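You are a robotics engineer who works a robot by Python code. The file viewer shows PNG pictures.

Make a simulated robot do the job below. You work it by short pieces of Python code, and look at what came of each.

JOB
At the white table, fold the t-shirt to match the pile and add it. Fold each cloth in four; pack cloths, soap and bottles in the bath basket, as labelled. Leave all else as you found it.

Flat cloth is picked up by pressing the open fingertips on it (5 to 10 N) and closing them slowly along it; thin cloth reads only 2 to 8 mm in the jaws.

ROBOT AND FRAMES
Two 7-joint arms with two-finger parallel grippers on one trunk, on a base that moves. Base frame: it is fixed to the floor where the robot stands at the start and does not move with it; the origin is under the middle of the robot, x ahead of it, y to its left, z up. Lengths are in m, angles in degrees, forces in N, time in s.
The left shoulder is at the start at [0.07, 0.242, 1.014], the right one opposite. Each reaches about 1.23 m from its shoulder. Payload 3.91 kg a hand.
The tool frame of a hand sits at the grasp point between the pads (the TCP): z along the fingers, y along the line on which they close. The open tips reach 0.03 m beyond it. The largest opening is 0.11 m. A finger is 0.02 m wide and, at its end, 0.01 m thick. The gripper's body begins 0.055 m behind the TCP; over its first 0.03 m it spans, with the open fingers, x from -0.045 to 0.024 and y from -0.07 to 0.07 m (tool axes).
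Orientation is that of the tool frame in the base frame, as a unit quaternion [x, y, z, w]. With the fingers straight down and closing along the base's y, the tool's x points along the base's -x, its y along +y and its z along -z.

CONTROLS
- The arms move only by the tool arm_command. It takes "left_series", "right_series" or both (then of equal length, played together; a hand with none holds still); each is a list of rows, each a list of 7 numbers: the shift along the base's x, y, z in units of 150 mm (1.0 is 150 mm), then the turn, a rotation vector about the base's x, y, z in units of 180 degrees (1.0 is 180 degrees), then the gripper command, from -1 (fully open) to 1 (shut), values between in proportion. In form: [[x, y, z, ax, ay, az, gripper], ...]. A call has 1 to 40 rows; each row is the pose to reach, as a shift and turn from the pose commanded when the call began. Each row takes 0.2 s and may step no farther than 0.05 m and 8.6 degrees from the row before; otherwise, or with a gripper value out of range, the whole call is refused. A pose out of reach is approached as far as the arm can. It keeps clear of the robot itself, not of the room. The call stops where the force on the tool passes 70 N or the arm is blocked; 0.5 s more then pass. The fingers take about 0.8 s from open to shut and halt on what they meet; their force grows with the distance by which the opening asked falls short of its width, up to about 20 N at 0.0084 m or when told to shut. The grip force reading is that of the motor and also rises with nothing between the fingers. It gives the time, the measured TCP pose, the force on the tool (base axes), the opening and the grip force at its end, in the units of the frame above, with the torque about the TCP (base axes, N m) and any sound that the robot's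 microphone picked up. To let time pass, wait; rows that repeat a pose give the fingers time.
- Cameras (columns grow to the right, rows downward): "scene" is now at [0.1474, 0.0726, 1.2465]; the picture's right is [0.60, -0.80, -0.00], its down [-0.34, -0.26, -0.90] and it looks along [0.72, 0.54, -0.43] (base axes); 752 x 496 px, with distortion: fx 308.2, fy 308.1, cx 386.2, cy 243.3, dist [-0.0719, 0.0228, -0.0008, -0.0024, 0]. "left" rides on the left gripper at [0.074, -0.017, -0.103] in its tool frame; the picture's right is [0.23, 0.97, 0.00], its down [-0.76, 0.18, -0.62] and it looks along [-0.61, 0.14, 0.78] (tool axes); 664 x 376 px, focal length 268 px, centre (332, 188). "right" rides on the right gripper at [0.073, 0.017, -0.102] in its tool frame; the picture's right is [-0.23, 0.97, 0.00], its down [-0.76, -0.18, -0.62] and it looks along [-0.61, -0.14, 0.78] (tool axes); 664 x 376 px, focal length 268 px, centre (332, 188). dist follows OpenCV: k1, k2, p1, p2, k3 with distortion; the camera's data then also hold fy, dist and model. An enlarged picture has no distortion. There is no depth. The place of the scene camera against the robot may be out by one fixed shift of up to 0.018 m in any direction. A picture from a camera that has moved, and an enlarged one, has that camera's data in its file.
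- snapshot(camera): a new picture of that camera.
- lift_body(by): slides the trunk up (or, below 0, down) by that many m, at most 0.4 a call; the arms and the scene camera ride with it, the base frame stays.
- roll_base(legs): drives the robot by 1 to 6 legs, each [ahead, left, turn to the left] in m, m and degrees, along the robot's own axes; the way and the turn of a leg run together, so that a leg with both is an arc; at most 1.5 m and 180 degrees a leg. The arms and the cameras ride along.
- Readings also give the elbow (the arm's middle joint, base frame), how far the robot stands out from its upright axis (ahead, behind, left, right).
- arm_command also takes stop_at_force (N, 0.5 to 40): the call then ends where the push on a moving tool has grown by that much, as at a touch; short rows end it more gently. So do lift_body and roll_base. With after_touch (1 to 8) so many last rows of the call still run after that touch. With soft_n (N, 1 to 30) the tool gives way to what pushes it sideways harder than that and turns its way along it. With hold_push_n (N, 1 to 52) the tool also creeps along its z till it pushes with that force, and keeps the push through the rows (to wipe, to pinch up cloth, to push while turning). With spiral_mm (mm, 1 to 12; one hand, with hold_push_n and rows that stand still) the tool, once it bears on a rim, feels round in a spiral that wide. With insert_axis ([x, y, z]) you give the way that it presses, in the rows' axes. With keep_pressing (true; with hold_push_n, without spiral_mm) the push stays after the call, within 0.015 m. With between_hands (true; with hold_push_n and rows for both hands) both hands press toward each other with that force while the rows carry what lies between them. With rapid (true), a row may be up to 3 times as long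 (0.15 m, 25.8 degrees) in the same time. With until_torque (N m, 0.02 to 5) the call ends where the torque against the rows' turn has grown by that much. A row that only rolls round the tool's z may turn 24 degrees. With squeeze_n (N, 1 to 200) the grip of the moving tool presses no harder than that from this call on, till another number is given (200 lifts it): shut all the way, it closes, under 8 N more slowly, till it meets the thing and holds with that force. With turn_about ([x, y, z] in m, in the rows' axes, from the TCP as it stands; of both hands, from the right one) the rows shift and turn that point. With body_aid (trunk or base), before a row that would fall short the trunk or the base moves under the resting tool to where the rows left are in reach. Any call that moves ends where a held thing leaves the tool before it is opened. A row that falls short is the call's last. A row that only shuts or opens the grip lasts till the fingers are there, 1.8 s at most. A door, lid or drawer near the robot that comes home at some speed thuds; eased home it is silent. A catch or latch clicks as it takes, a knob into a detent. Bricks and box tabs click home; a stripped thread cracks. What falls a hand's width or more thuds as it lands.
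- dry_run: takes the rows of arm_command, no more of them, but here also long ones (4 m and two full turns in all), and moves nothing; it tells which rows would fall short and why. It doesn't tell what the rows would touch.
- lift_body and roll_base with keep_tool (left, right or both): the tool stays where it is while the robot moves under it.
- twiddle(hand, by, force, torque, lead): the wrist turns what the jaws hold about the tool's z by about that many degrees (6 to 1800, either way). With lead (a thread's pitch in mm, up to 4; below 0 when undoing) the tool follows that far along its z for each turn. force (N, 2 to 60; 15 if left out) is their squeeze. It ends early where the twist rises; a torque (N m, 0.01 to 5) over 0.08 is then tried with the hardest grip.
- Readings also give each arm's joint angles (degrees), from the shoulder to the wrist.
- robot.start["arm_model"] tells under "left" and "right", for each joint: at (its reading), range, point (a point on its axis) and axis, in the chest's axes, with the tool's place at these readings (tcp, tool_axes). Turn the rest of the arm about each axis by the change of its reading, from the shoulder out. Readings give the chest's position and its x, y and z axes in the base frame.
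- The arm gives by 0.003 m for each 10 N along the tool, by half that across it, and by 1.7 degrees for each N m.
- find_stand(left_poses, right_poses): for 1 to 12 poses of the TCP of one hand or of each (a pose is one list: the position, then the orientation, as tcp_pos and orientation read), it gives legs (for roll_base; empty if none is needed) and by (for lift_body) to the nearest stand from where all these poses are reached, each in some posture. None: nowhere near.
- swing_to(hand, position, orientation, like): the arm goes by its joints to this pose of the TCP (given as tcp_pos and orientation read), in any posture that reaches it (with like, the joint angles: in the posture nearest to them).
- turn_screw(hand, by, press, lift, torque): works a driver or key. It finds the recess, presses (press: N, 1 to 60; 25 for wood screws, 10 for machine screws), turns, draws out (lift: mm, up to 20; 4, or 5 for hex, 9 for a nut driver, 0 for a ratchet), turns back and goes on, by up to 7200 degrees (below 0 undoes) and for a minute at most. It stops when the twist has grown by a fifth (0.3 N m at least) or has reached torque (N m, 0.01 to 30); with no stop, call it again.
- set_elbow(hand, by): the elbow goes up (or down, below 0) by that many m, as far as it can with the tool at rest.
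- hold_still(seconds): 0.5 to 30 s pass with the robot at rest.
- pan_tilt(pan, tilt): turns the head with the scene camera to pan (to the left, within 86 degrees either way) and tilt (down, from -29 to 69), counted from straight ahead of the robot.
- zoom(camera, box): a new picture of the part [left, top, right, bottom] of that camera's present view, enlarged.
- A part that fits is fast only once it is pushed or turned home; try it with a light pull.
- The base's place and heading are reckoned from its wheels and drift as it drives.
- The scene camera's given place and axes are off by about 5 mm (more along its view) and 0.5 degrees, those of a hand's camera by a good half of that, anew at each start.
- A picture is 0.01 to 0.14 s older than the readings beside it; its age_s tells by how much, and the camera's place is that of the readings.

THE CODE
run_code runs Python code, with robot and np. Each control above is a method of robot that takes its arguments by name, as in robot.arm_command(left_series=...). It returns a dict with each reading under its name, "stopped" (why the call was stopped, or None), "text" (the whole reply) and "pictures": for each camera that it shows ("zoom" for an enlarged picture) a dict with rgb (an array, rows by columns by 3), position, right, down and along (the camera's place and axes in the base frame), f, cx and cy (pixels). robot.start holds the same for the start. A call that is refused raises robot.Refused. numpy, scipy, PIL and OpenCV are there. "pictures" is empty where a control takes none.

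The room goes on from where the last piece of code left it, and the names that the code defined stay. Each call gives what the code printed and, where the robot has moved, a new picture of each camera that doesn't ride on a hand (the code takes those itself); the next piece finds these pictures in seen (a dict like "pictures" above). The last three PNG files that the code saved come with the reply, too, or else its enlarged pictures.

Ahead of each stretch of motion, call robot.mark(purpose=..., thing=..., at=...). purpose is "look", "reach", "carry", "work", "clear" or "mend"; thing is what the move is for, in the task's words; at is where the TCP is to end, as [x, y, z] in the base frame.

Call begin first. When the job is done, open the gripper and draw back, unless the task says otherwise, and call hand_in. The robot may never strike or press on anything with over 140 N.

Request:
begin()

```text
The code runs in /workdir/runs/start0.
t: 0.0
left_tcp_pos: [0.4298, 0.5903, 0.9625]
left_orientation: [0.0, 1.0, -0.001, -0.001]
left_wrist_force: [0.0, 0.0, 0.0]
left_torque: [0.0, 0.0, 0.0]
left_width: 0.1102
left_finger_force: 0.1
left_joint angles: [-42.4, 76.4, 68.6, 129.4, 98.2, -115.7, 29.7]
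left_elbow: [0.017, 0.776, 0.936]
right_tcp_pos: [0.5367, 0.082, 1.0067]
right_orientation: [0.0, 1.0, 0.0, -0.001]
right_wrist_force: [0.0, 0.0, 0.0]
right_torque: [0.0, 0.0, 0.0]
right_width: 0.1102
right_finger_force: 0.1
right_joint angles: [88.1, 18.5, -65.7, 119.4, -79.8, 111.3, -77.6]
right_elbow: [0.594, -0.382, 1.012]
trunk travel left (down, up): [-0.459, 0.481]
robot x, y, heading: [0.0025, 0.0002, 0.1]
stands out: [0.68, 0.27, 0.86, 0.46]
chest position: [0.0067, 0.0043, 1.0136]
chest axes: [[1.0, 0.0, -0.0066], [0.0, 1.0, -0.0042], [0.0066, 0.0042, 1.0]]
head pan, tilt: [37.1, 25.1]
at 0 s; pictures: scene
```

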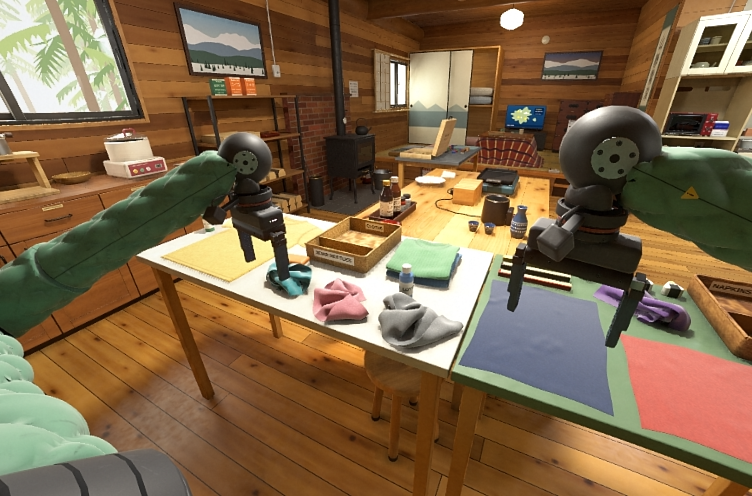

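```python
from PIL import Image
import json
print(robot.start.keys())
for k,v in robot.start.items():
    if k not in('pictures','text'): print(k,v)
p=robot.start['pictures']['scene']
print({k:v for k,v in p.items() if k!='rgb'})
z=robot.zoom(camera='scene',box=[130,180,330,330])
z=robot.zoom(camera='scene',box=[290,190,490,340])
z=robot.zoom(camera='scene',box=[260,250,470,370])
```

```text
dict_keys(['stopped', 'text', 't', 'left_tcp_pos', 'left_orientation', 'left_wrist_force', 'left_torque', 'left_width', 'left_finger_force', 'left_joint angles', 'left_elbow', 'right_tcp_pos', 'right_orientation', 'right_wrist_force', 'right_torque', 'right_width', 'right_finger_force', 'right_joint angles', 'right_elbow', 'trunk travel left (down, up)', 'robot x, y, heading', 'stands out', 'chest position', 'chest axes', 'head pan, tilt', 'pictures', 'arm_model'])
stopped None
t 0.0
left_tcp_pos [0.4298, 0.5903, 0.9625]
left_orientation [0.0, 1.0, -0.001, -0.001]
left_wrist_force [0.0, 0.0, 0.0]
left_torque [0.0, 0.0, 0.0]
left_width 0.1102
left_finger_force 0.1
left_joint angles [-42.4, 76.4, 68.6, 129.4, 98.2, -115.7, 29.7]
left_elbow [0.017, 0.776, 0.936]
right_tcp_pos [0.5367, 0.082, 1.0067]
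right_orientation [0.0, 1.0, 0.0, -0.001]
right_wrist_force [0.0, 0.0, 0.0]
right_torque [0.0, 0.0, 0.0]
right_width 0.1102
right_finger_force 0.1
right_joint angles [88.1, 18.5, -65.7, 119.4, -79.8, 111.3, -77.6]
right_elbow [0.594, -0.382, 1.012]
trunk travel left (down, up) [-0.459, 0.481]
robot x, y, heading [0.0025, 0.0002, 0.1]
stands out [0.68, 0.27, 0.86, 0.46]
chest position [0.0067, 0.0043, 1.0136]
chest axes [[1.0, 0.0, -0.0066], [0.0, 1.0, -0.0042], [0.0066, 0.0042, 1.0]]
head pan, tilt [37.1, 25.1]
arm_model {'left': {'at': [-42.41, 76.36, 68.57, 129.45, 98.19, -115.72, 29.7], 'range': [[-66.0, 170.0], [-23.0, 147.0], [-147.0, 147.0], [2.0, 144.0], [-164.0, 164.0], [-115.0, 115.0], [-172.0, 172.0]], 'point': [[0.0632, 0.1516, 0.0018], [0.0632, 0.2382, 0.0022], [0.0376, 0.396, -0.0256], [0.0104, 0.7722, -0.0744], [0.1508, 0.7334, 0.0009], [0.4147, 0.5807, 0.1501], [0.4153, 0.5811, 0.0951]], 'axis': [[0.0, -1.0, -0.0042], [0.7428, 0.0028, -0.6695], [0.1579, -0.9725, 0.171], [0.4538, -0.0824, -0.8873], [-0.7776, 0.4498, -0.4394], [-0.4955, -0.8685, -0.0122], [-0.0113, -0.0076, 0.9999]], 'slides': [False, False, False, False, False, False, False], 'tcp': [0.4169, 0.5822, -0.0399], 'tool_axes': [[-0.9999, 0.0002, -0.0113], [0.0001, 1.0, 0.0076], [0.0113, 0.0076, -0.9999]]}, 'right': {'at': [88.09, 18.48, -65.65, 119.41, -79.8, 111.34, -77.58], 'range': [[-66.0, 170.0], [-23.0, 147.0], [-147.0, 147.0], [2.0, 144.0], [-164.0, 164.0], [-115.0, 115.0], [-172.0, 172.0]], 'point': [[0.0633, -0.1602, 0.0005], [0.0633, -0.2468, 0.0001], [0.2171, -0.2982, -0.0042], [0.5871, -0.3861, 0.0008], [0.5906, -0.2358, 0.0663], [0.5211, 0.072, 0.1914], [0.5218, 0.0725, 0.1364]], 'axis': [[0.0, -1.0, -0.0042], [-0.0267, 0.0042, -0.9996], [0.9481, -0.3169, -0.0267], [-0.1063, -0.3948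, 0.9126], [-0.2045, 0.9068, 0.3685], [-0.9765, -0.2151, -0.0128], [0.0114, 0.0077, -0.9999]], 'slides': [False, False, False, False, False, False, False], 'tcp': [0.5233, 0.0735, 0.0014], 'tool_axes': [[-0.9999, 0.0, -0.0114], [0.0, 1.0, 0.0077], [0.0114, 0.0077, -0.9999]]}}
{'position': array([0.1474, 0.0726, 1.2465]), 'right': array([ 6.033e-01, -7.975e-01, -6.000e-04]), 'down': array([-0.3443, -0.2597, -0.9022]), 'along': array([ 0.7194,  0.5446, -0.4312]), 'f': 308.2, 'cx': 386.2, 'cy': 243.3, 'fy': 308.1, 'dist': array([-0.0719,  0.0228, -0.0008, -0.0024,  0.    ]), 'model': 'radial', 'age_s': 0.015}
at 0 s; pictures: 002_zoom.png, 003_zoom.png, 004_zoom.png
```

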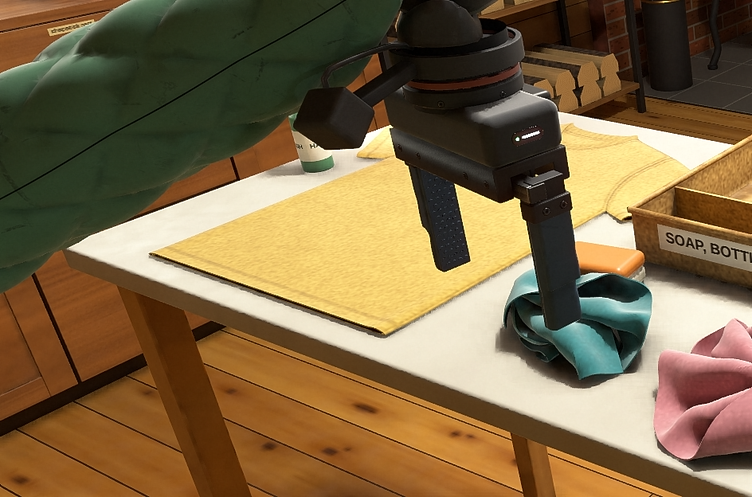

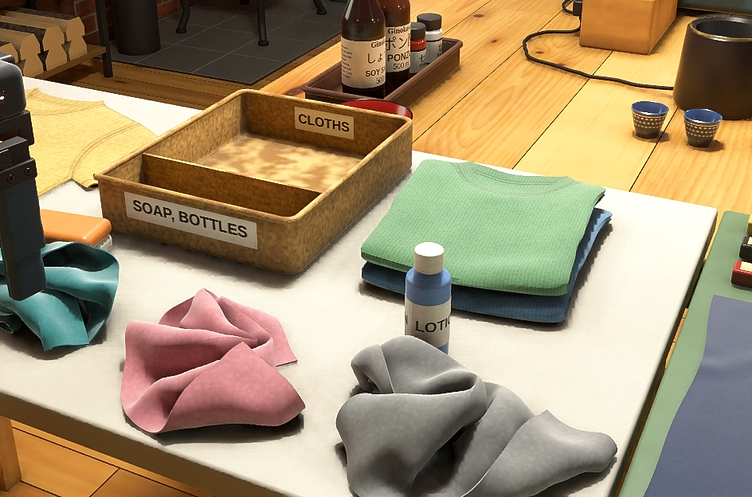

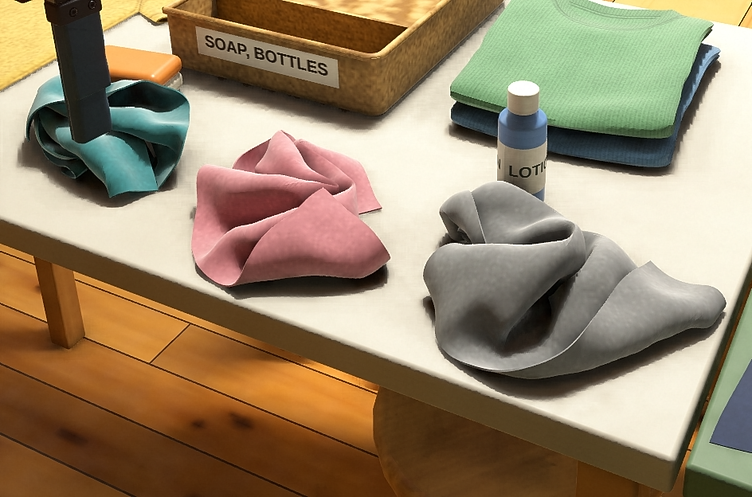

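```python
import cv2, os
def save(p,name,scale=1):
    im=Image.fromarray(p['rgb'])
    if scale!=1: im=im.resize((int(im.width*scale),int(im.height*scale)),Image.LANCZOS)
    im.save(name)
P={}
for c in ['left','right','scene']:
    r=robot.snapshot(camera=c)
    print(r.keys(), r['pictures'].keys())
    P[c+'0']=r['pictures'][c]
    print({k:v for k,v in P[c+'0'].items() if k!='rgb'})
    save(P[c+'0'],c+'0.png',2)
print(os.getcwd(), os.listdir('.'))
```

```text
dict_keys(['stopped', 'text', 'taken', 'pictures']) dict_keys(['left'])
{'position': array([0.3568, 0.5729, 1.0649]), 'right': array([-0.2268,  0.974 , -0.0023]), 'down': array([0.7623, 0.179 , 0.6219]), 'along': array([ 0.6062,  0.1393, -0.7831]), 'f': 268.3, 'cx': 332.0, 'cy': 188.0, 'age_s': 0.042}
dict_keys(['stopped', 'text', 'taken', 'pictures']) dict_keys(['right'])
{'position': array([0.4624, 0.1   , 1.1097]), 'right': array([ 0.2273,  0.9738, -0.0026]), 'down': array([ 0.7622, -0.1763,  0.623 ]), 'along': array([ 0.6062, -0.1436, -0.7823]), 'f': 268.3, 'cx': 332.0, 'cy': 188.0, 'age_s': 0.022}
dict_keys(['stopped', 'text', 'taken', 'pictures']) dict_keys(['scene'])
{'position': array([0.1474, 0.0726, 1.2465]), 'right': array([ 6.033e-01, -7.975e-01, -6.000e-04]), 'down': array([-0.3443, -0.2597, -0.9022]), 'along': array([ 0.7194,  0.5446, -0.4312]), 'f': 308.2, 'cx': 386.2, 'cy': 243.3, 'fy': 308.1, 'dist': array([-0.0719,  0.0228, -0.0008, -0.0024,  0.    ]), 'model': 'radial', 'age_s': 0.015}
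/workdir/runs/start0 ['now.json', '.link', 'left0.png', '.new', '.mark', '.shown', 'right0.png', 'scene0.png', 'printed.txt', 'pics']
at 0 s; pictures: left0.png, right0.png, scene0.png
```

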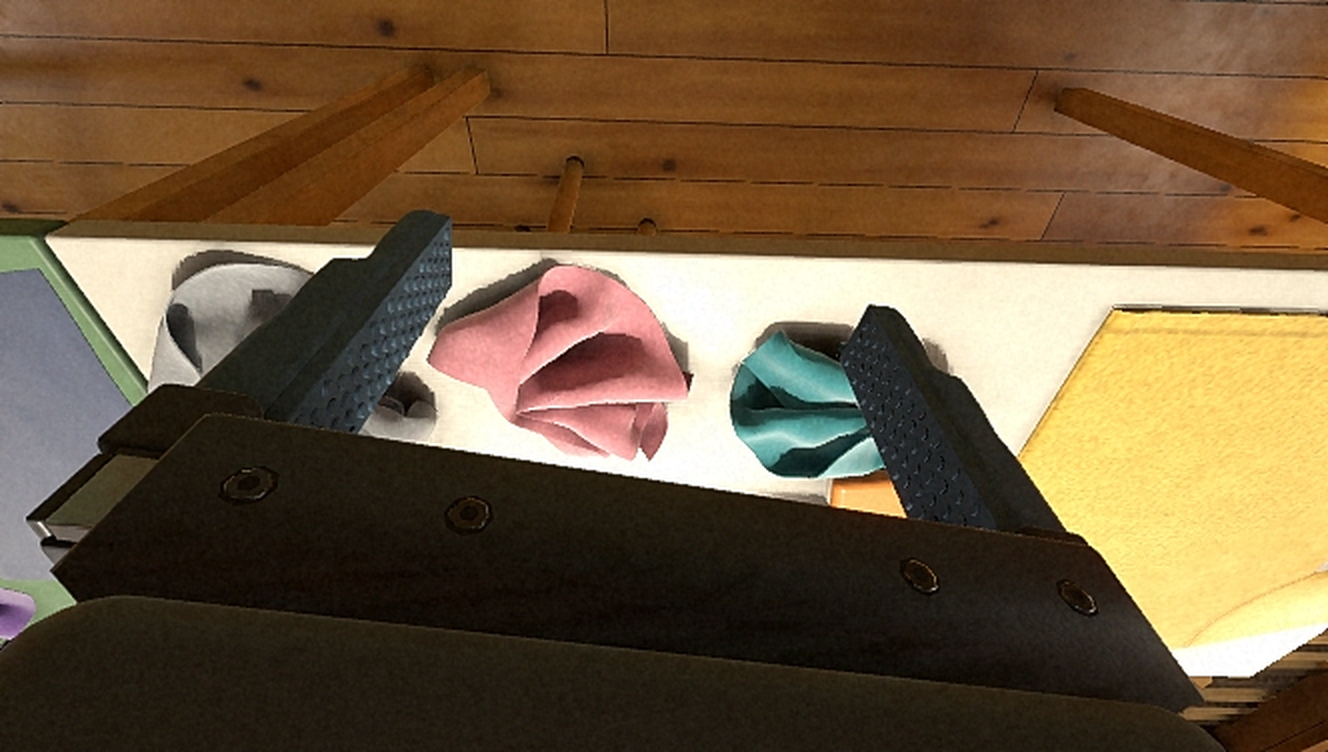

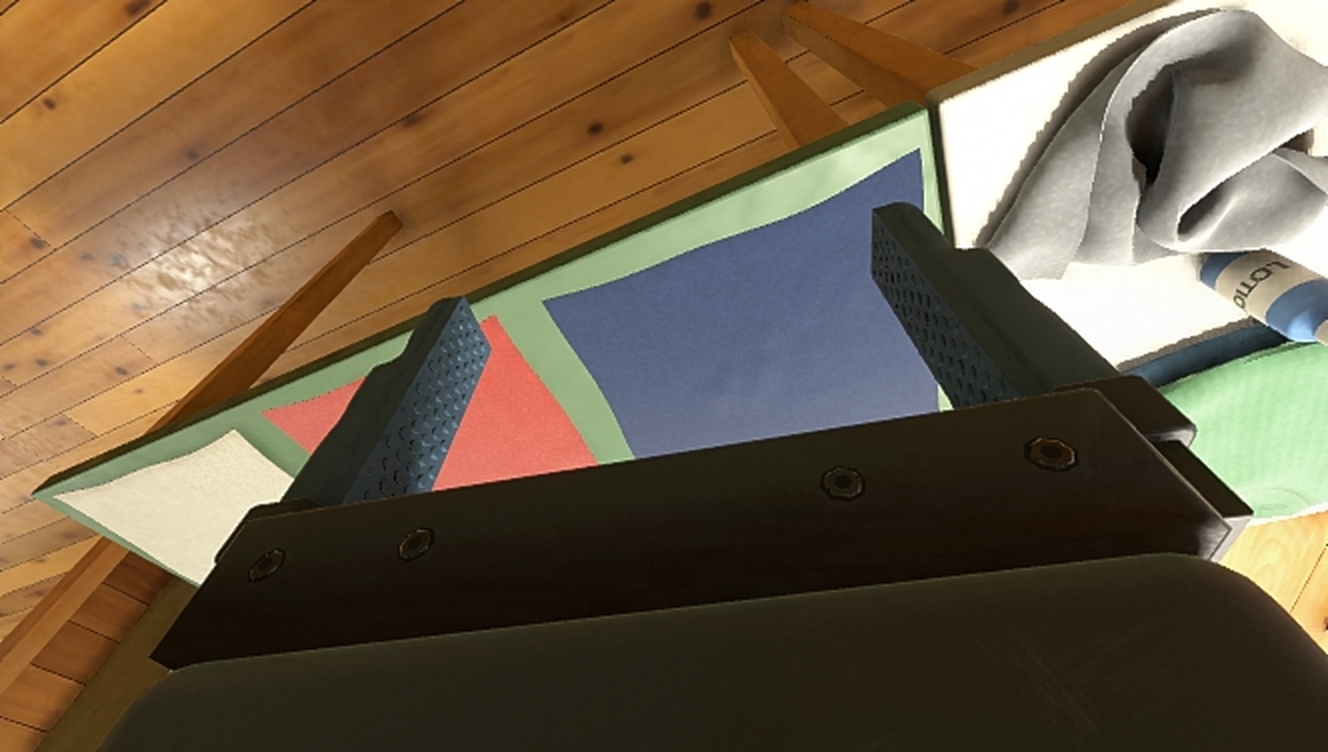

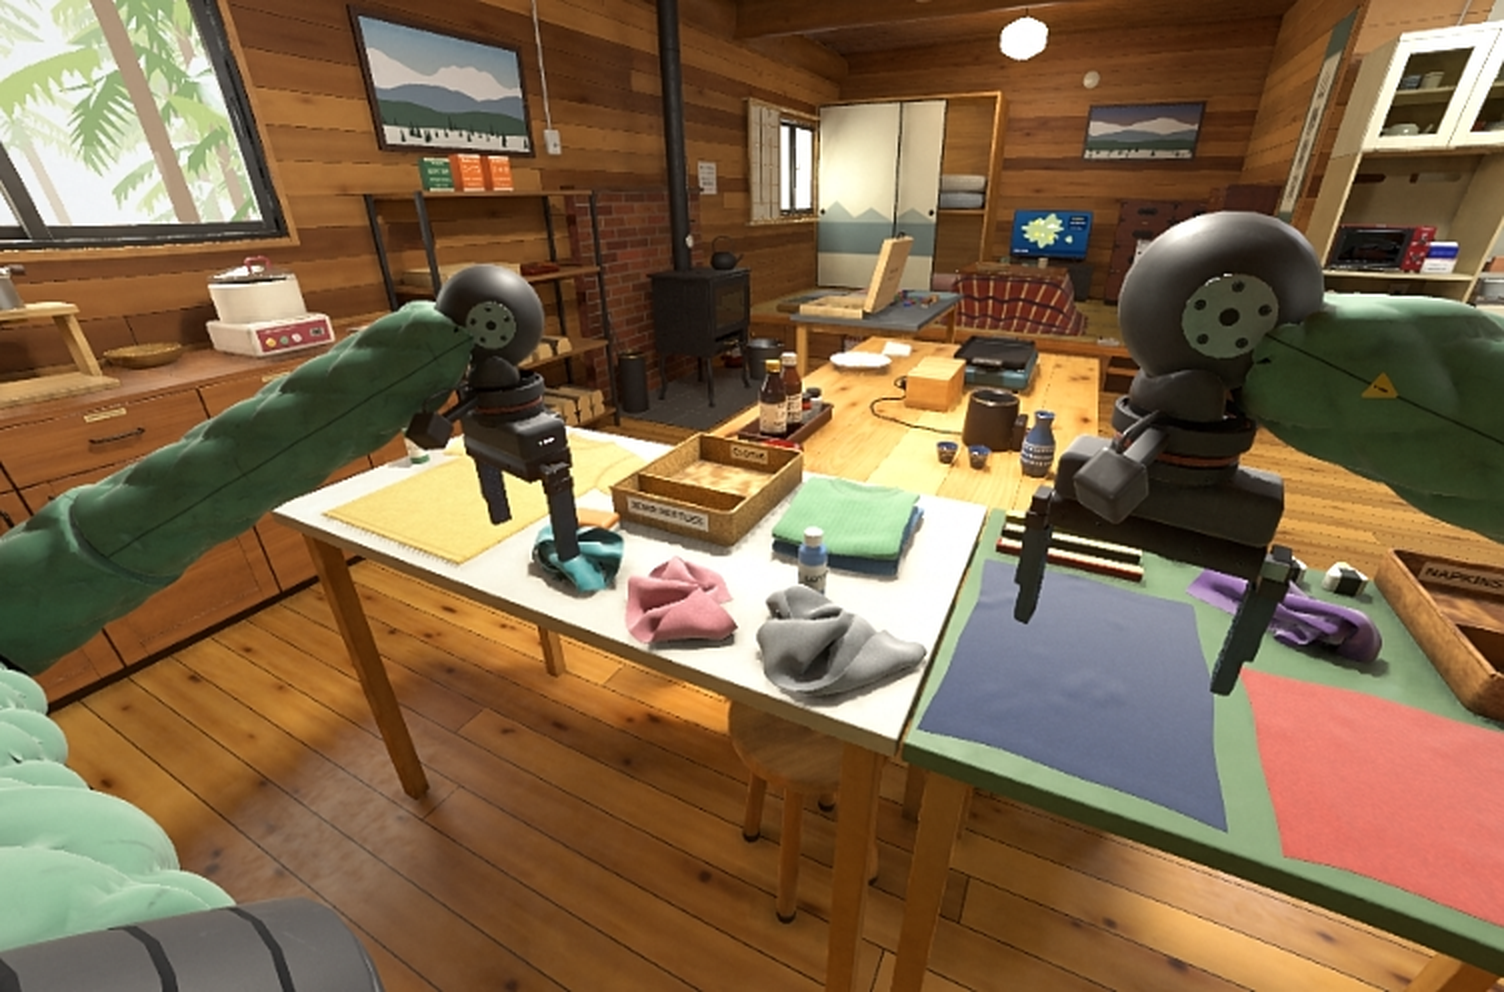

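```python
def ray(p,u,v):
    f=p['f']; fy=p.get('fy',f)
    if p.get('dist') is not None and np.any(np.array(p['dist'])!=0):
        K=np.array([[f,0,p['cx']],[0,fy,p['cy']],[0,0,1.]])
        xy=cv2.undistortPointsIter(np.array([[[u,v]]],float),K,np.array(p['dist'],float),None,None,(cv2.TERM_CRITERIA_COUNT|cv2.TERM_CRITERIA_EPS,50,1e-9))[0,0]
    else: xy=((u-p['cx'])/f,(v-p['cy'])/fy)
    d=xy[0]*np.array(p['right'])+xy[1]*np.array(p['down'])+np.array(p['along'])
    return np.array(p['position'],float),d/np.linalg.norm(d)
def onz(p,u,v,z):
    o,d=ray(p,u,v); return o+d*(z-o[2])/d[2]
def proj(p,X):
    X=np.atleast_2d(np.array(X,float))-np.array(p['position'])
    x=X@np.array(p['right']); y=X@np.array(p['down']); w=X@np.array(p['along'])
    x=x/w;y=y/w
    if p.get('dist') is not None:
        k1,k2,p1,p2,k3=p['dist']; r2=x*x+y*y; g=1+k1*r2+k2*r2**2+k3*r2**3
        x,y=x*g+2*p1*x*y+p2*(r2+2*x*x), y*g+p1*(r2+2*y*y)+2*p2*x*y
    return np.stack([x*p['f']+p['cx'],y*p.get('fy',p['f'])+p['cy']],-1)
def tri(*obs):
    A=np.zeros((3,3));b=np.zeros(3);R=[]
    for p,u,v in obs:
        o,d=ray(p,u,v);M=np.eye(3)-np.outer(d,d);A+=M;b+=M@o;R.append((o,M))
    X=np.linalg.solve(A,b)
    return X.round(4),[round(float(np.linalg.norm(M@(X-o))),4) for o,M in R]
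S,L,R_=P['scene0'],P['left0'],P['right0']
print('table corner',tri((S,898/2,742/2),(L,46/2,236/2),(R_,939/2,102/2)))
print('shirt corner',tri((S,460/2,562/2),(L,1114/2,309/2)))
print('blue corner',tri((S,918/2,728/2),(R_,920/2,149/2)))
print('blue corner2',tri((S,1227/2,830/2),(R_,542/2,300/2)))
```

```text
table corner (array([0.5706, 0.2389, 0.7583]), [0.0041, 0.0031, 0.0036])
shirt corner (array([0.473 , 0.9014, 0.7596]), [0.0032, 0.0032])
blue corner (array([0.5903, 0.2268, 0.7664]), [0.0028, 0.0028])
blue corner2 (array([ 0.6438, -0.0406,  0.7598]), [0.0037, 0.0037])
at 0 s; pictures: none, as the robot has not moved
```

```python
def ortho(p,x0,x1,y0,y1,z,res=0.001,grid=0.05,name=None,img=False):
    # top-down: up = +x, left = +y
    H=int(round((x1-x0)/res));W=int(round((y1-y0)/res))
    xs=x1-(np.arange(H)+.5)*res; ys=y1-(np.arange(W)+.5)*res
    X,Y=np.meshgrid(xs,ys,indexing='ij')
    pts=np.stack([X.ravel(),Y.ravel(),np.full(X.size,z)],-1)
    uv=proj(p,pts).astype(np.float32)
    w=(pts-np.array(p['position']))@np.array(p['along'])
    uv[w<=0.01]=-100
    uv=uv.reshape(H,W,2)
    im=cv2.remap(np.ascontiguousarray(p['rgb']),uv[...,0],uv[...,1],cv2.INTER_CUBIC)
    if grid:
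        ov=im.copy()
        for x in np.arange(np.ceil(x0/grid)*grid,x1,grid):
            r=int((x1-x)/res); cv2.line(ov,(0,r),(W,r),(0,0,255),1); cv2.putText(im,'%.2f'%x,(2,r-2),0,0.4,(255,0,0),1);cv2.putText(ov,'%.2f'%x,(2,r-2),0,0.4,(255,0,0),1)
        for y in np.arange(np.ceil(y0/grid)*grid,y1,grid):
            c=int((y1-y)/res); cv2.line(ov,(c,0),(c,H),(0,0,255),1); cv2.putText(im,'%.2f'%y,(c+2,12),0,0.4,(255,0,0),1);cv2.putText(ov,'%.2f'%y,(c+2,12),0,0.4,(255,0,0),1)
        im=cv2.addWeighted(ov,0.3,im,0.7,0)
    if name: Image.fromarray(im).save(name)
    return im
ortho(S,0.3,1.4,0.0,1.6,0.755,res=0.00125,grid=0.1,name='o.png');
for n,uv in dict(nr=(898,742),nl=(274,511),fr=(986,505),fl=(585,432)).items(): print(n,onz(S,uv[0]/2,uv[1]/2,0.755))
```

```text
nr [0.57100865 0.23577213 0.755     ]
nl [0.35783706 1.33301147 0.755     ]
fr [1.13356028 0.34825828 0.755     ]
fl [0.94029638 1.20959245 0.755     ]
at 0 s; pictures: o.png
```

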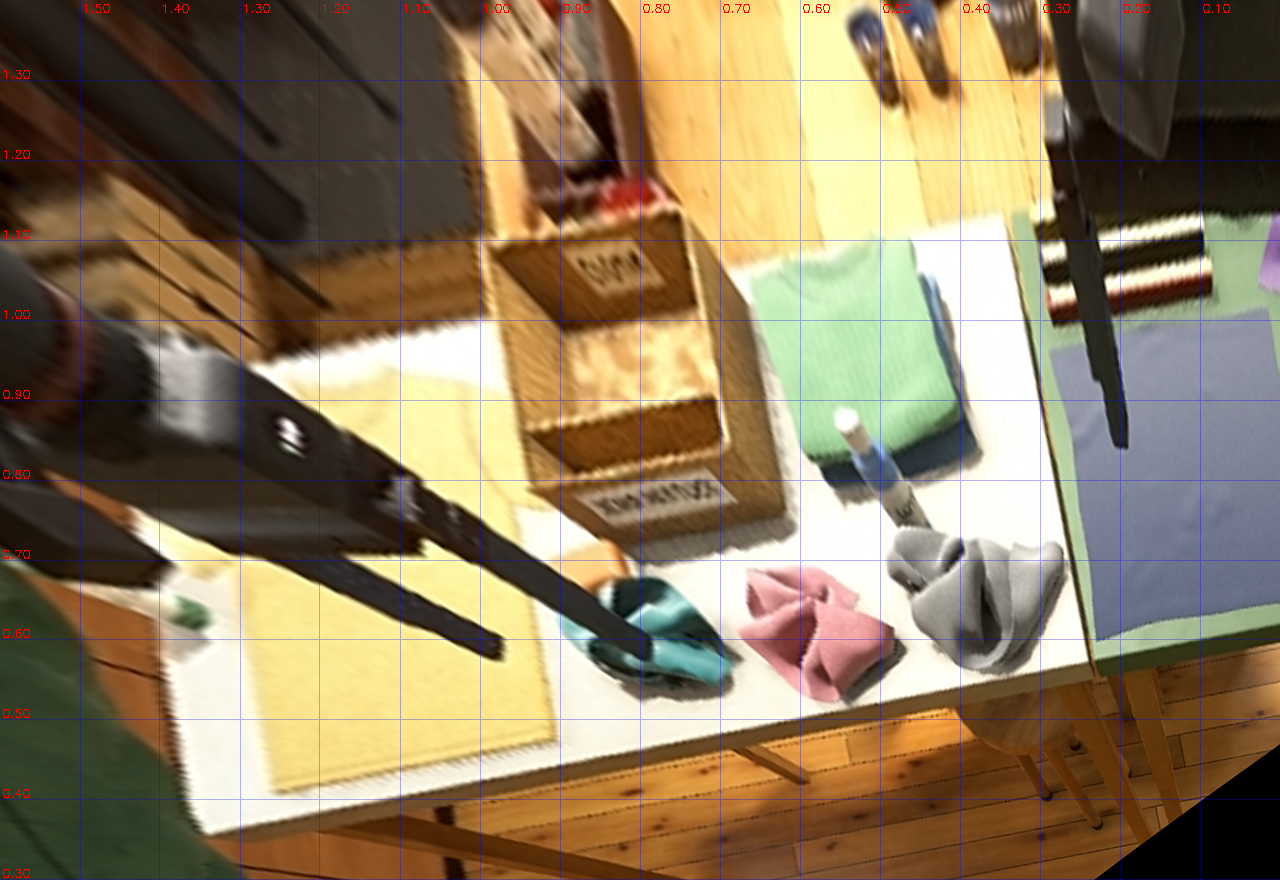

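```python
for n,uv in dict(cab1=(50,712),cab2=(320,578),leg_nl=(418,795),leg_fl=(555,675),stool1=(750,840),stool2=(786,918),stool3=(826,808)).items(): print(n,onz(S,uv[0]/2,uv[1]/2,0.0).round(3))
from scipy.spatial.transform import Rotation as Rot
th=np.radians(11); U=np.array([np.cos(th),np.sin(th),0]);V=np.array([-np.sin(th),np.cos(th),0]);O=np.array([0.571,0.236,0])
def T(u,v,z): return O+u*U+v*V+np.array([0,0,z])
def toT(X): X=np.array(X)-O; return np.array([X@U,X@V,X[2]])
def quat(yaw=0,pitch=0):
    return (Rot.from_euler('z',yaw,degrees=True)*Rot.from_euler('y',-pitch,degrees=True)*Rot.from_quat([0,1,0,0])).as_quat()
lp=[list(T(u,v,0.785))+list(quat(11)) for u,v in [(0.05,1.03),(0.5,1.03),(0.05,0.85),(0.5,0.8)]]
rp=[list(T(u,v,0.785))+list(quat(11)) for u,v in [(0.05,0.68),(0.5,0.68),(0.05,0.85),(0.5,0.9)]]
r=robot.find_stand(left_poses=lp,right_poses=rp);print(r)
z=robot.zoom(camera='scene',box=[370,225,480,300])
z=robot.zoom(camera='scene',box=[185,200,265,255])
z=robot.zoom(camera='scene',box=[270,205,370,280])
```

```text
cab1 [-0.103  2.353  0.   ]
cab2 [0.608 2.498 0.   ]
leg_nl [0.401 1.298 0.   ]
leg_fl [0.844 1.386 0.   ]
stool1 [0.79  0.619 0.   ]
stool2 [0.704 0.46  0.   ]
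stool3 [0.954 0.53  0.   ]
{'stopped': None, 'text': 'legs: [[0.3, 0.75, 0.0], [0.0, 0.0, 30.0]]\nby: 0.3', 'legs': [[0.3, 0.75, 0.0], [0.0, 0.0, 30.0]], 'by': 0.3, 'pictures': {}}
at 0 s; pictures: scene, 009_zoom.png, 010_zoom.png, 011_zoom.png
```

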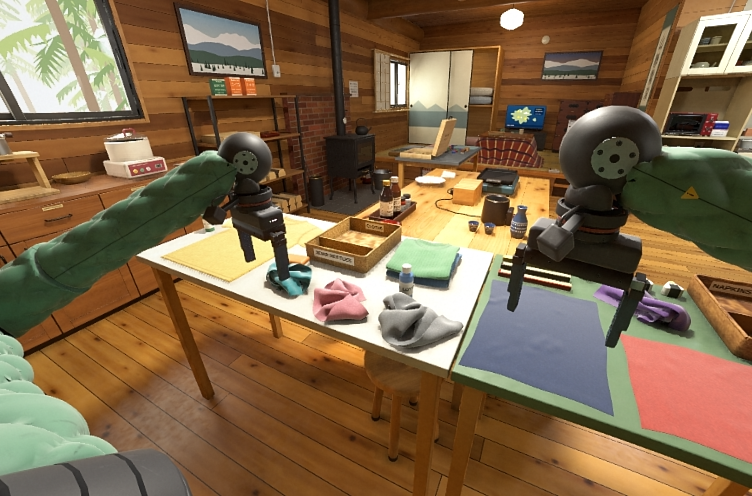

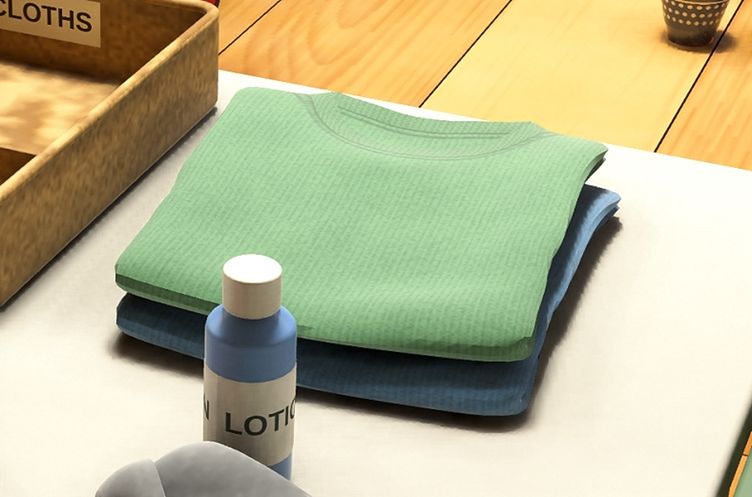

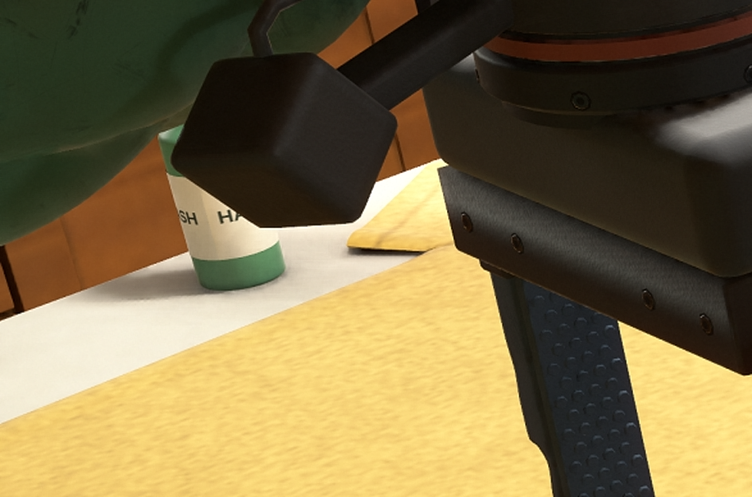

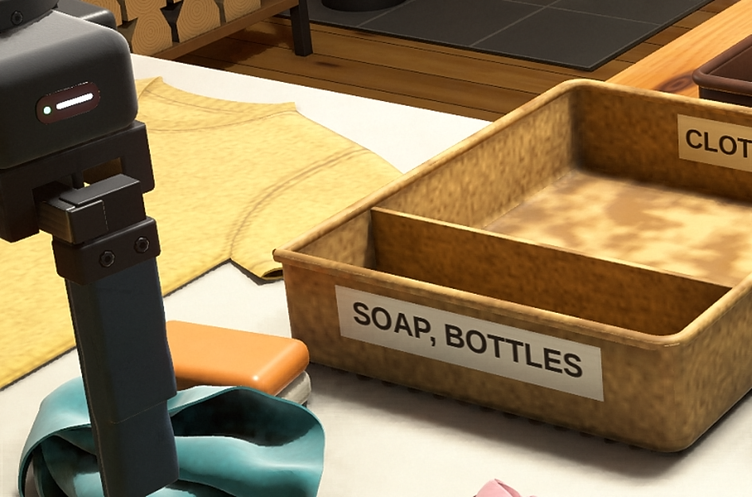

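```python
ST={}
def upd(r):
    for k,v in r.items():
        if k not in('pictures','text'): ST[k]=v
    return r
upd(robot.start)
def show(r,keys=('stopped','t','left_tcp_pos','left_wrist_force','left_width','right_tcp_pos','right_wrist_force','right_width')):
    print({k:r.get(k) for k in keys})
def leg_to(x,y,h):
    x0,y0,h0=ST['robot x, y, heading']; t=np.radians(h-h0); a=np.radians(h0)
    d=np.array([[np.cos(a),np.sin(a)],[-np.sin(a),np.cos(a)]])@np.array([x-x0,y-y0])
    if abs(t)>1e-3:
        Vm=np.array([[np.sin(t)/t,-(1-np.cos(t))/t],[(1-np.cos(t))/t,np.sin(t)/t]]); d=np.linalg.solve(Vm,d)
    return [float(d[0]),float(d[1]),float(h-h0)]
g=T(-0.38,0.82,0)
robot.mark(purpose='reach',thing='t-shirt',at=[0.35,1.6,1.26])
r=upd(robot.lift_body(by=0.3));print(r['text'])
lg=leg_to(g[0],g[1],11);print(lg)
r=upd(robot.roll_base(legs=[lg]));print(r['text'])
r=upd(robot.pan_tilt(pan=-8,tilt=58));print(r['text'])
```

```text
t: 4.2
left_tcp_pos: [0.4302, 0.5911, 1.2618]
left_orientation: [0.0, 1.0, -0.001, -0.002]
left_wrist_force: [-0.1, -0.2, -0.2]
left_torque: [0.02, 0.0, 0.01]
left_width: 0.1102
left_finger_force: 0.1
left_joint angles: [-42.7, 76.3, 69.0, 129.6, 98.4, -115.8, 29.8]
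left_elbow: [0.016, 0.776, 1.235]
right_tcp_pos: [0.5376, 0.0827, 1.3058]
right_orientation: [0.0, 1.0, -0.001, -0.002]
right_wrist_force: [-0.3, 0.2, -0.9]
right_torque: [-0.02, -0.05, 0.0]
right_width: 0.1102
right_finger_force: 0.1
right_joint angles: [88.3, 18.6, -65.8, 119.6, -79.5, 111.2, -77.4]
right_elbow: [0.594, -0.383, 1.313]
trunk travel left (down, up): [-0.759, 0.181]
robot x, y, heading: [0.0025, 0.0002, 0.1]
stands out: [0.68, 0.27, 0.87, 0.46]
chest position: [0.0091, 0.0058, 1.3124]
chest axes: [[1.0, 0.0, -0.007], [0.0, 1.0, -0.0044], [0.007, 0.0044, 1.0]]
head pan, tilt: [37.1, 25.1]
[0.1326768123241248, 0.9613634318049736, 10.9]
t: 11.2
left_tcp_pos: [0.3371, 1.6364, 1.2623]
left_orientation: [-0.099, 0.995, -0.001, -0.002]
left_wrist_force: [0.0, 0.1, 0.3]
left_torque: [-0.01, 0.02, 0.0]
left_width: 0.1102
left_finger_force: 0.1
left_joint angles: [-42.6, 76.3, 69.0, 129.7, 98.5, -115.9, 30.0]
left_elbow: [-0.105, 1.736, 1.235]
right_tcp_pos: [0.5428, 1.1592, 1.3061]
right_orientation: [-0.099, 0.995, -0.001, -0.002]
right_wrist_force: [0.6, 0.4, -0.4]
right_torque: [-0.05, 0.08, 0.01]
right_width: 0.1102
right_finger_force: 0.1
right_joint angles: [88.3, 18.7, -65.7, 119.7, -79.5, 111.2, -77.4]
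right_elbow: [0.69, 0.713, 1.3129]
trunk travel left (down, up): [-0.758, 0.182]
robot x, y, heading: [0.032, 0.9675, 11.2]
stands out: [0.68, 0.27, 0.87, 0.46]
chest position: [0.04, 0.9805, 1.3125]
chest axes: [[0.9803, 0.1975, -0.007], [-0.1976, 0.9803, -0.0051], [0.0058, 0.0064, 1.0]]
head pan, tilt: [37.1, 25.1]
t: 12.7
left_tcp_pos: [0.3371, 1.636, 1.2624]
left_orientation: [-0.099, 0.995, -0.001, -0.002]
left_wrist_force: [-0.7, 0.1, 0.2]
left_torque: [-0.03, -0.08, 0.01]
left_width: 0.1102
left_finger_force: 0.1
left_joint angles: [-42.6, 76.3, 69.0, 129.6, 98.5, -115.9, 29.8]
left_elbow: [-0.106, 1.736, 1.235]
right_tcp_pos: [0.5427, 1.1588, 1.3063]
right_orientation: [-0.099, 0.995, -0.001, -0.002]
right_wrist_force: [0.4, 0.1, -0.6]
right_torque: [-0.02, 0.04, -0.01]
right_width: 0.1102
right_finger_force: 0.1
right_joint angles: [88.3, 18.6, -65.7, 119.6, -79.5, 111.2, -77.4]
right_elbow: [0.69, 0.714, 1.313]
trunk travel left (down, up): [-0.758, 0.182]
robot x, y, heading: [0.032, 0.9672, 11.2]
stands out: [0.68, 0.27, 0.87, 0.46]
chest position: [0.04, 0.9792, 1.3125]
chest axes: [[0.9803, 0.1974, -0.0067], [-0.1974, 0.9803, -0.0043], [0.0058, 0.0055, 1.0]]
head pan, tilt: [-7.9, 58.0]
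at 13 s; pictures: scene
```

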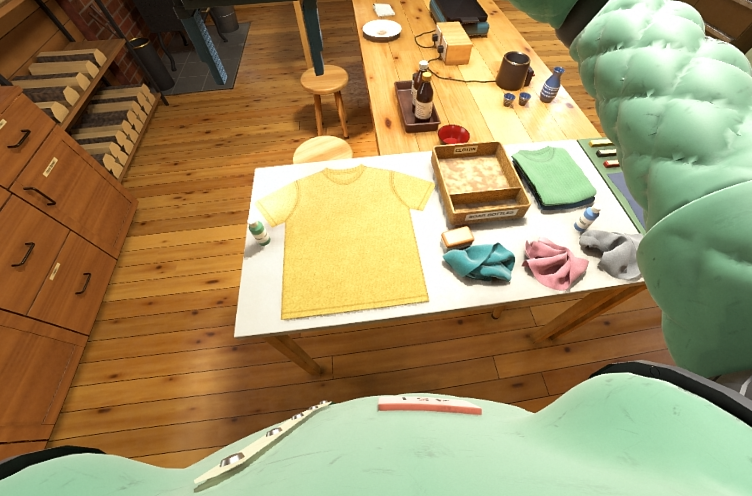

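```python
def snap(c='scene'): return robot.snapshot(camera=c)['pictures'][c]
def zoom(box,c='scene'): return robot.zoom(camera=c,box=[float(b) for b in box])['pictures']['zoom']
S1=snap()
print({k:v for k,v in S1.items() if k!='rgb'})
Z1=zoom([220,140,460,340]); Z2=zoom([490,130,640,230]); Z3=zoom([420,130,560,300])
print({k:v for k,v in Z1.items() if k!='rgb'}, Z1['rgb'].shape)
```

```text
{'position': array([0.1703, 0.9949, 1.4891]), 'right': array([ 0.0603, -0.9982,  0.0052]), 'down': array([-0.8493, -0.054 , -0.5252]), 'along': array([ 0.5245,  0.0273, -0.851 ]), 'f': 308.2, 'cx': 386.2, 'cy': 243.3, 'fy': 308.1, 'dist': array([-0.0719,  0.0228, -0.0008, -0.0024,  0.    ]), 'model': 'radial', 'age_s': 0.02}
{'position': array([0.1703, 0.9949, 1.4891]), 'right': array([ 0.0603, -0.9982,  0.0052]), 'down': array([-0.8493, -0.054 , -0.5252]), 'along': array([ 0.5245,  0.0273, -0.851 ]), 'f': 748.0, 'cx': 491.2, 'cy': 256.4, 'age_s': 0.02} (497, 752, 3)
at 13 s; pictures: 018_zoom.png, 019_zoom.png, 020_zoom.png
```

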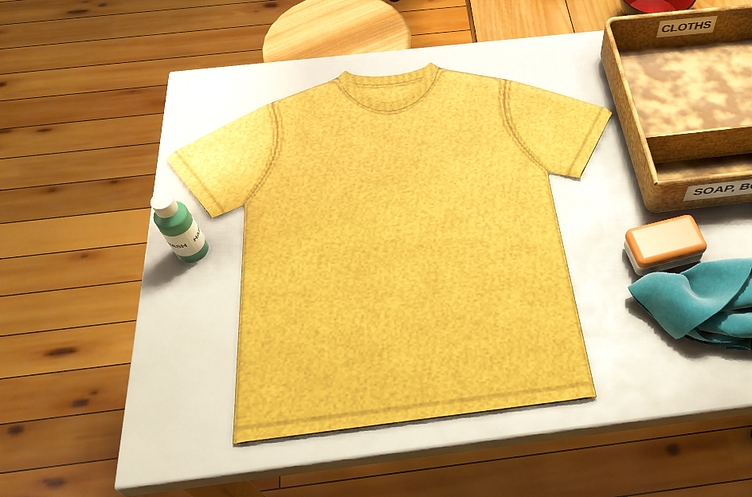

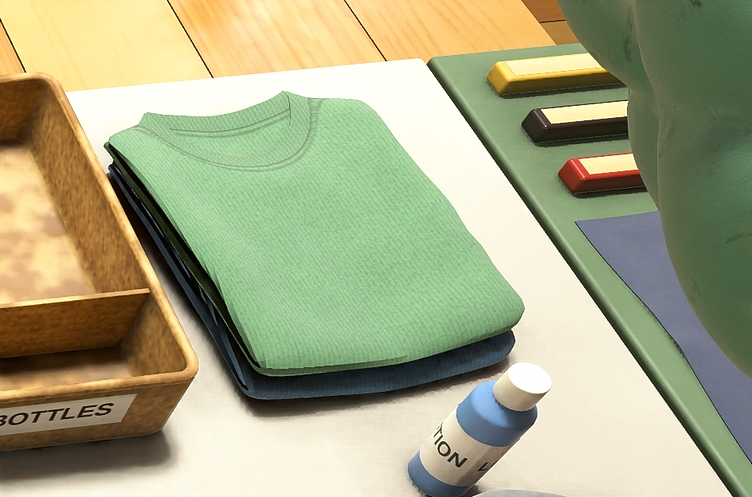

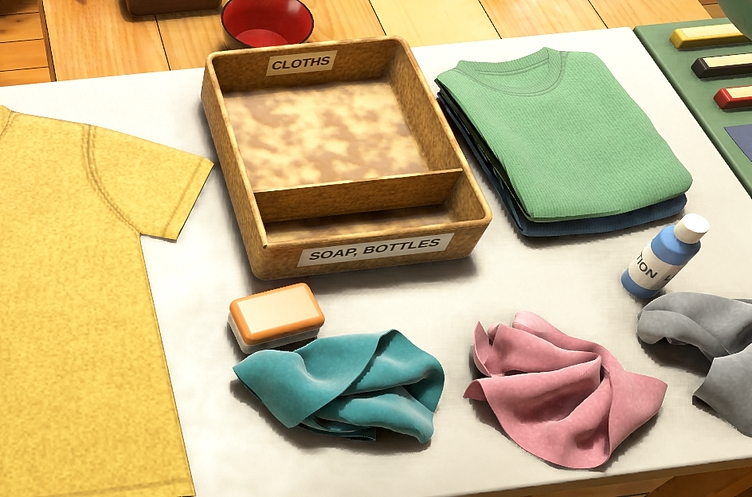

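```python
ZT=0.755
pts=dict(nl=(116,489),fl=(171,71),hemL=(233,446),hemR=(596,398),pitL=(245,205),pitR=(550,174),slL1=(213,218),slL2=(167,158),slR1=(581,178),slR2=(612,111),shL=(273,102),shR=(503,79),colL=(346,71),colR=(432,63),near2=(751,410),far2=(600,31))
W={k:onz(Z1,*v,ZT+0.003) for k,v in pts.items()}
d=W['near2']-W['nl'];print(np.degrees(np.arctan2(d[0],-d[1])));d=W['far2']-W['fl'];print(np.degrees(np.arctan2(d[0],-d[1])));d=W['fl']-W['nl'];print(np.degrees(np.arctan2(d[1],d[0])))
for k,v in W.items(): print(k,v.round(4),toT(v).round(4))
print(toT(onz(Z2,421,58,ZT)))
a=zoom([275,290,335,330]);b=zoom([315,155,375,195]);c=zoom([505,160,565,215])
```

```text
10.774254311528386
11.367409128278801
10.844729428110748
nl [0.3358 1.3624 0.758 ] [-0.016   1.1506  0.758 ]
fl [0.8874 1.4681 0.758 ] [0.5457 1.1491 0.758 ]
hemL [0.3842 1.2605 0.758 ] [0.0121 1.0413 0.758 ]
hemR [0.4568 0.9004 0.758 ] [0.0147 0.674  0.758 ]
pitL [0.6744 1.3168 0.758 ] [0.3077 1.0412 0.758 ]
pitR [0.7447 0.9532 0.758 ] [0.3073 0.6709 0.758 ]
slL1 [0.6533 1.3501 0.758 ] [0.2934 1.078  0.758 ]
slL2 [0.7391 1.4303 0.758 ] [0.3929 1.1403 0.758 ]
slR1 [0.7409 0.915  0.758 ] [0.2964 0.6341 0.758 ]
slR2 [0.8538 0.8743 0.758 ] [0.3994 0.5726 0.758 ]
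shL [0.8406 1.3188 0.758 ] [0.4712 1.0114 0.758 ]
shR [0.9019 1.0194 0.758 ] [0.4743 0.7059 0.758 ]
colL [0.9029 1.2324 0.758 ] [0.5159 0.9147 0.758 ]
colR [0.9256 1.1178 0.758 ] [0.5163 0.7979 0.758 ]
near2 [0.4537 0.7424 0.758 ] [-0.0185  0.5195  0.758 ]
far2 [1.0041 0.8875 0.758 ] [0.5495 0.5569 0.758 ]
[0.55900744 0.00128291 0.755     ]
at 13 s; pictures: 021_zoom.png, 022_zoom.png, 023_zoom.png
```

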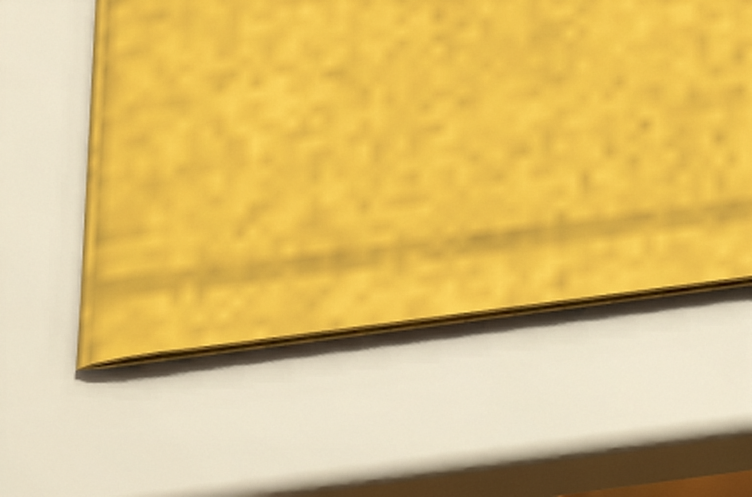

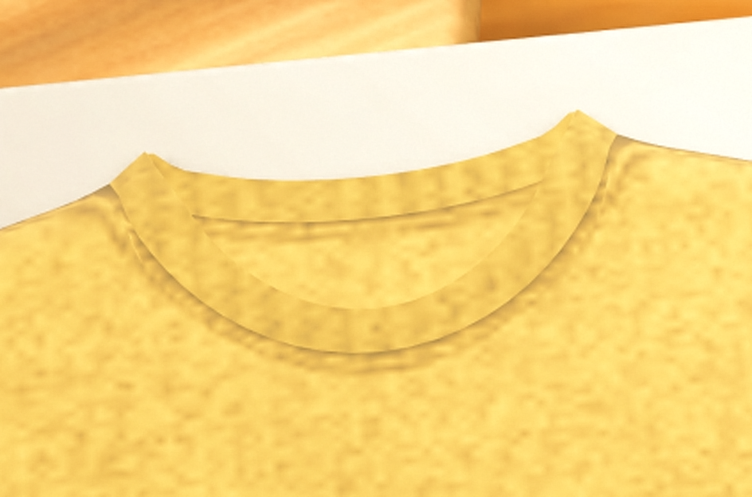

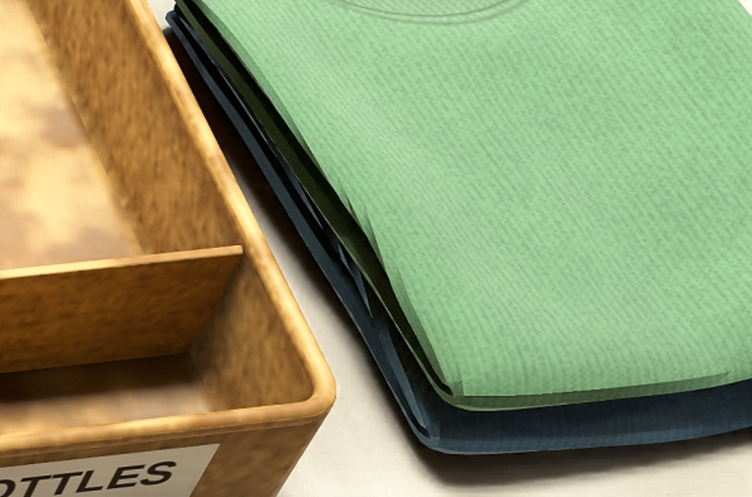

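```python
print(sorted(os.listdir('pics')))
im=Image.open('pics/009_zoom.png');print(im.info)
```

```text
['000_left.json', '000_left.png', '000_right.json', '000_right.png', '000_scene.json', '000_scene.png', '001_scene.json', '001_scene.png', '002_zoom.json', '002_zoom.png', '003_zoom.json', '003_zoom.png', '004_zoom.json', '004_zoom.png', '005_left.json', '005_left.png', '006_right.json', '006_right.png', '007_scene.json', '007_scene.png', '009_zoom.json', '009_zoom.png', '010_zoom.json', '010_zoom.png', '011_zoom.json', '011_zoom.png', '012_scene.json', '012_scene.png', '016_scene.json', '016_scene.png', '017_scene.json', '017_scene.png', '018_zoom.json', '018_zoom.png', '019_zoom.json', '019_zoom.png', '020_zoom.json', '020_zoom.png', '021_zoom.json', '021_zoom.png', '022_zoom.json', '022_zoom.png', '023_zoom.json', '023_zoom.png']
{}
at 13 s; pictures: none, as the robot has not moved
```

```python
print(open('pics/009_zoom.json').read())
def load(n):
    j=json.load(open('pics/%s.json'%n)); p={k:(np.array(v) if isinstance(v,list) else v) for k,v in j.items()}
    p['rgb']=np.array(Image.open('pics/%s.png'%n).convert('RGB')); return p
def shifted(p,d):
    q=dict(p); q['position']=np.array(p['position'])+d; return q
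dO=-0.016*U
O=np.array([0.571,0.236,0])-0.017*U
A=shifted(load('009_zoom'),dO)
for n,a,b in [('colL',(333,92),(148,111)),('colR',(533,121),(285,91)),('fl',(238,88),(105,143)),('fr',(607,146),(366,102)),('nr',(537,343),(524,308)),('nl',(115,272),(258,364)),('neck',(415,158),(250,170)),('cap',(252,265),(529,377))]:
    X,e=tri((A,*a),(Z2,*b));print(n,toT(X).round(4),e)
B=shifted(load('003_zoom'),dO)
for n,a,b in [('lab1',(125,192),(297,249)),('lab2',(256,222),(453,232)),('divL',(143,154),(253,192)),('divR',(320,193),(462,169)),('clo1',(294,107),(266,57))]:
    X,e=tri((B,*a),(Z3,*b));print(n,toT(X).round(4),e)
```

```text
{"position": [0.1474, 0.0726, 1.2465], "right": [0.6033, -0.7975, -0.0006], "down": [-0.3443, -0.2597, -0.9022], "along": [0.7194, 0.5446, -0.4312], "f": 2022.6, "cx": 117.6, "cy": 120.7, "age_s": 0.015}
colL [0.5134 0.2581 0.7828] [0.0017, 0.0017]
colR [0.5229 0.1492 0.7828] [0.0005, 0.0005]
fl [0.4826 0.3027 0.7875] [0.0002, 0.0002]
fr [0.4958 0.1036 0.7903] [0.001, 0.001]
nr [0.2989 0.0851 0.7874] [0.001, 0.001]
nl [0.2771 0.2756 0.786 ] [0.0013, 0.0013]
neck [0.4612 0.1959 0.7743] [0.0036, 0.0036]
cap [0.1995 0.1776 0.8534] [0.001, 0.001]
lab1 [0.2574 0.5297 0.7985] [0.0004, 0.0004]
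lab2 [0.2531 0.3731 0.8042] [0.0005, 0.0005]
divL [0.327  0.5589 0.8067] [0.0003, 0.0003]
divR [0.3228 0.3414 0.8121] [0.0026, 0.0026]
clo1 [0.5317 0.4917 0.7984] [0.0006, 0.0006]
at 13 s; pictures: none, as the robot has not moved
```

```python
def orthoT(p,u0,u1,v0,v1,z,res=0.0007,grid=0.05,name=None,marks=()):
    H=int(round((u1-u0)/res));W=int(round((v1-v0)/res))
    us=u1-(np.arange(H)+.5)*res; vs=v1-(np.arange(W)+.5)*res
    X,Y=np.meshgrid(us,vs,indexing='ij')
    pts=O+X.reshape(-1,1)*U+Y.reshape(-1,1)*V+np.array([0,0,z])
    uv=proj(p,pts).astype(np.float32)
    w=(pts-np.array(p['position']))@np.array(p['along']); uv[w<=0.01]=-100
    uv=uv.reshape(H,W,2)
    im=cv2.remap(np.ascontiguousarray(p['rgb']),uv[...,0],uv[...,1],cv2.INTER_CUBIC)
    if grid:
        ov=im.copy(); lab=[]
        for x in np.arange(np.ceil(u0/grid-1e-6)*grid,u1,grid):
            r=int((u1-x)/res); cv2.line(ov,(0,r),(W,r),(0,0,255),1); lab.append(('%.2f'%x,(2,r-2)))
        for y in np.arange(np.ceil(v0/grid-1e-6)*grid,v1,grid):
            c=int((v1-y)/res); cv2.line(ov,(c,0),(c,H),(0,0,255),1); lab.append(('%.2f'%y,(c+2,12)))
        im=cv2.addWeighted(ov,0.25,im,0.75,0)
        for t,xy in lab: cv2.putText(im,t,xy,0,0.42,(220,0,0),1,cv2.LINE_AA)
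    for m in marks: cv2.circle(im,(int((v1-m[1])/res),int((u1-m[0])/res)),4,(255,0,0),1)
    if name: Image.fromarray(im).save(name)
    return im
orthoT(Z1,-0.02,0.6,0.52,1.18,0.759,name='a.png');
orthoT(Z2,0.22,0.58,0.02,0.38,0.787,res=0.0005,grid=0.02,name='b.png');
```

```text
at 13 s; pictures: a.png, b.png
```

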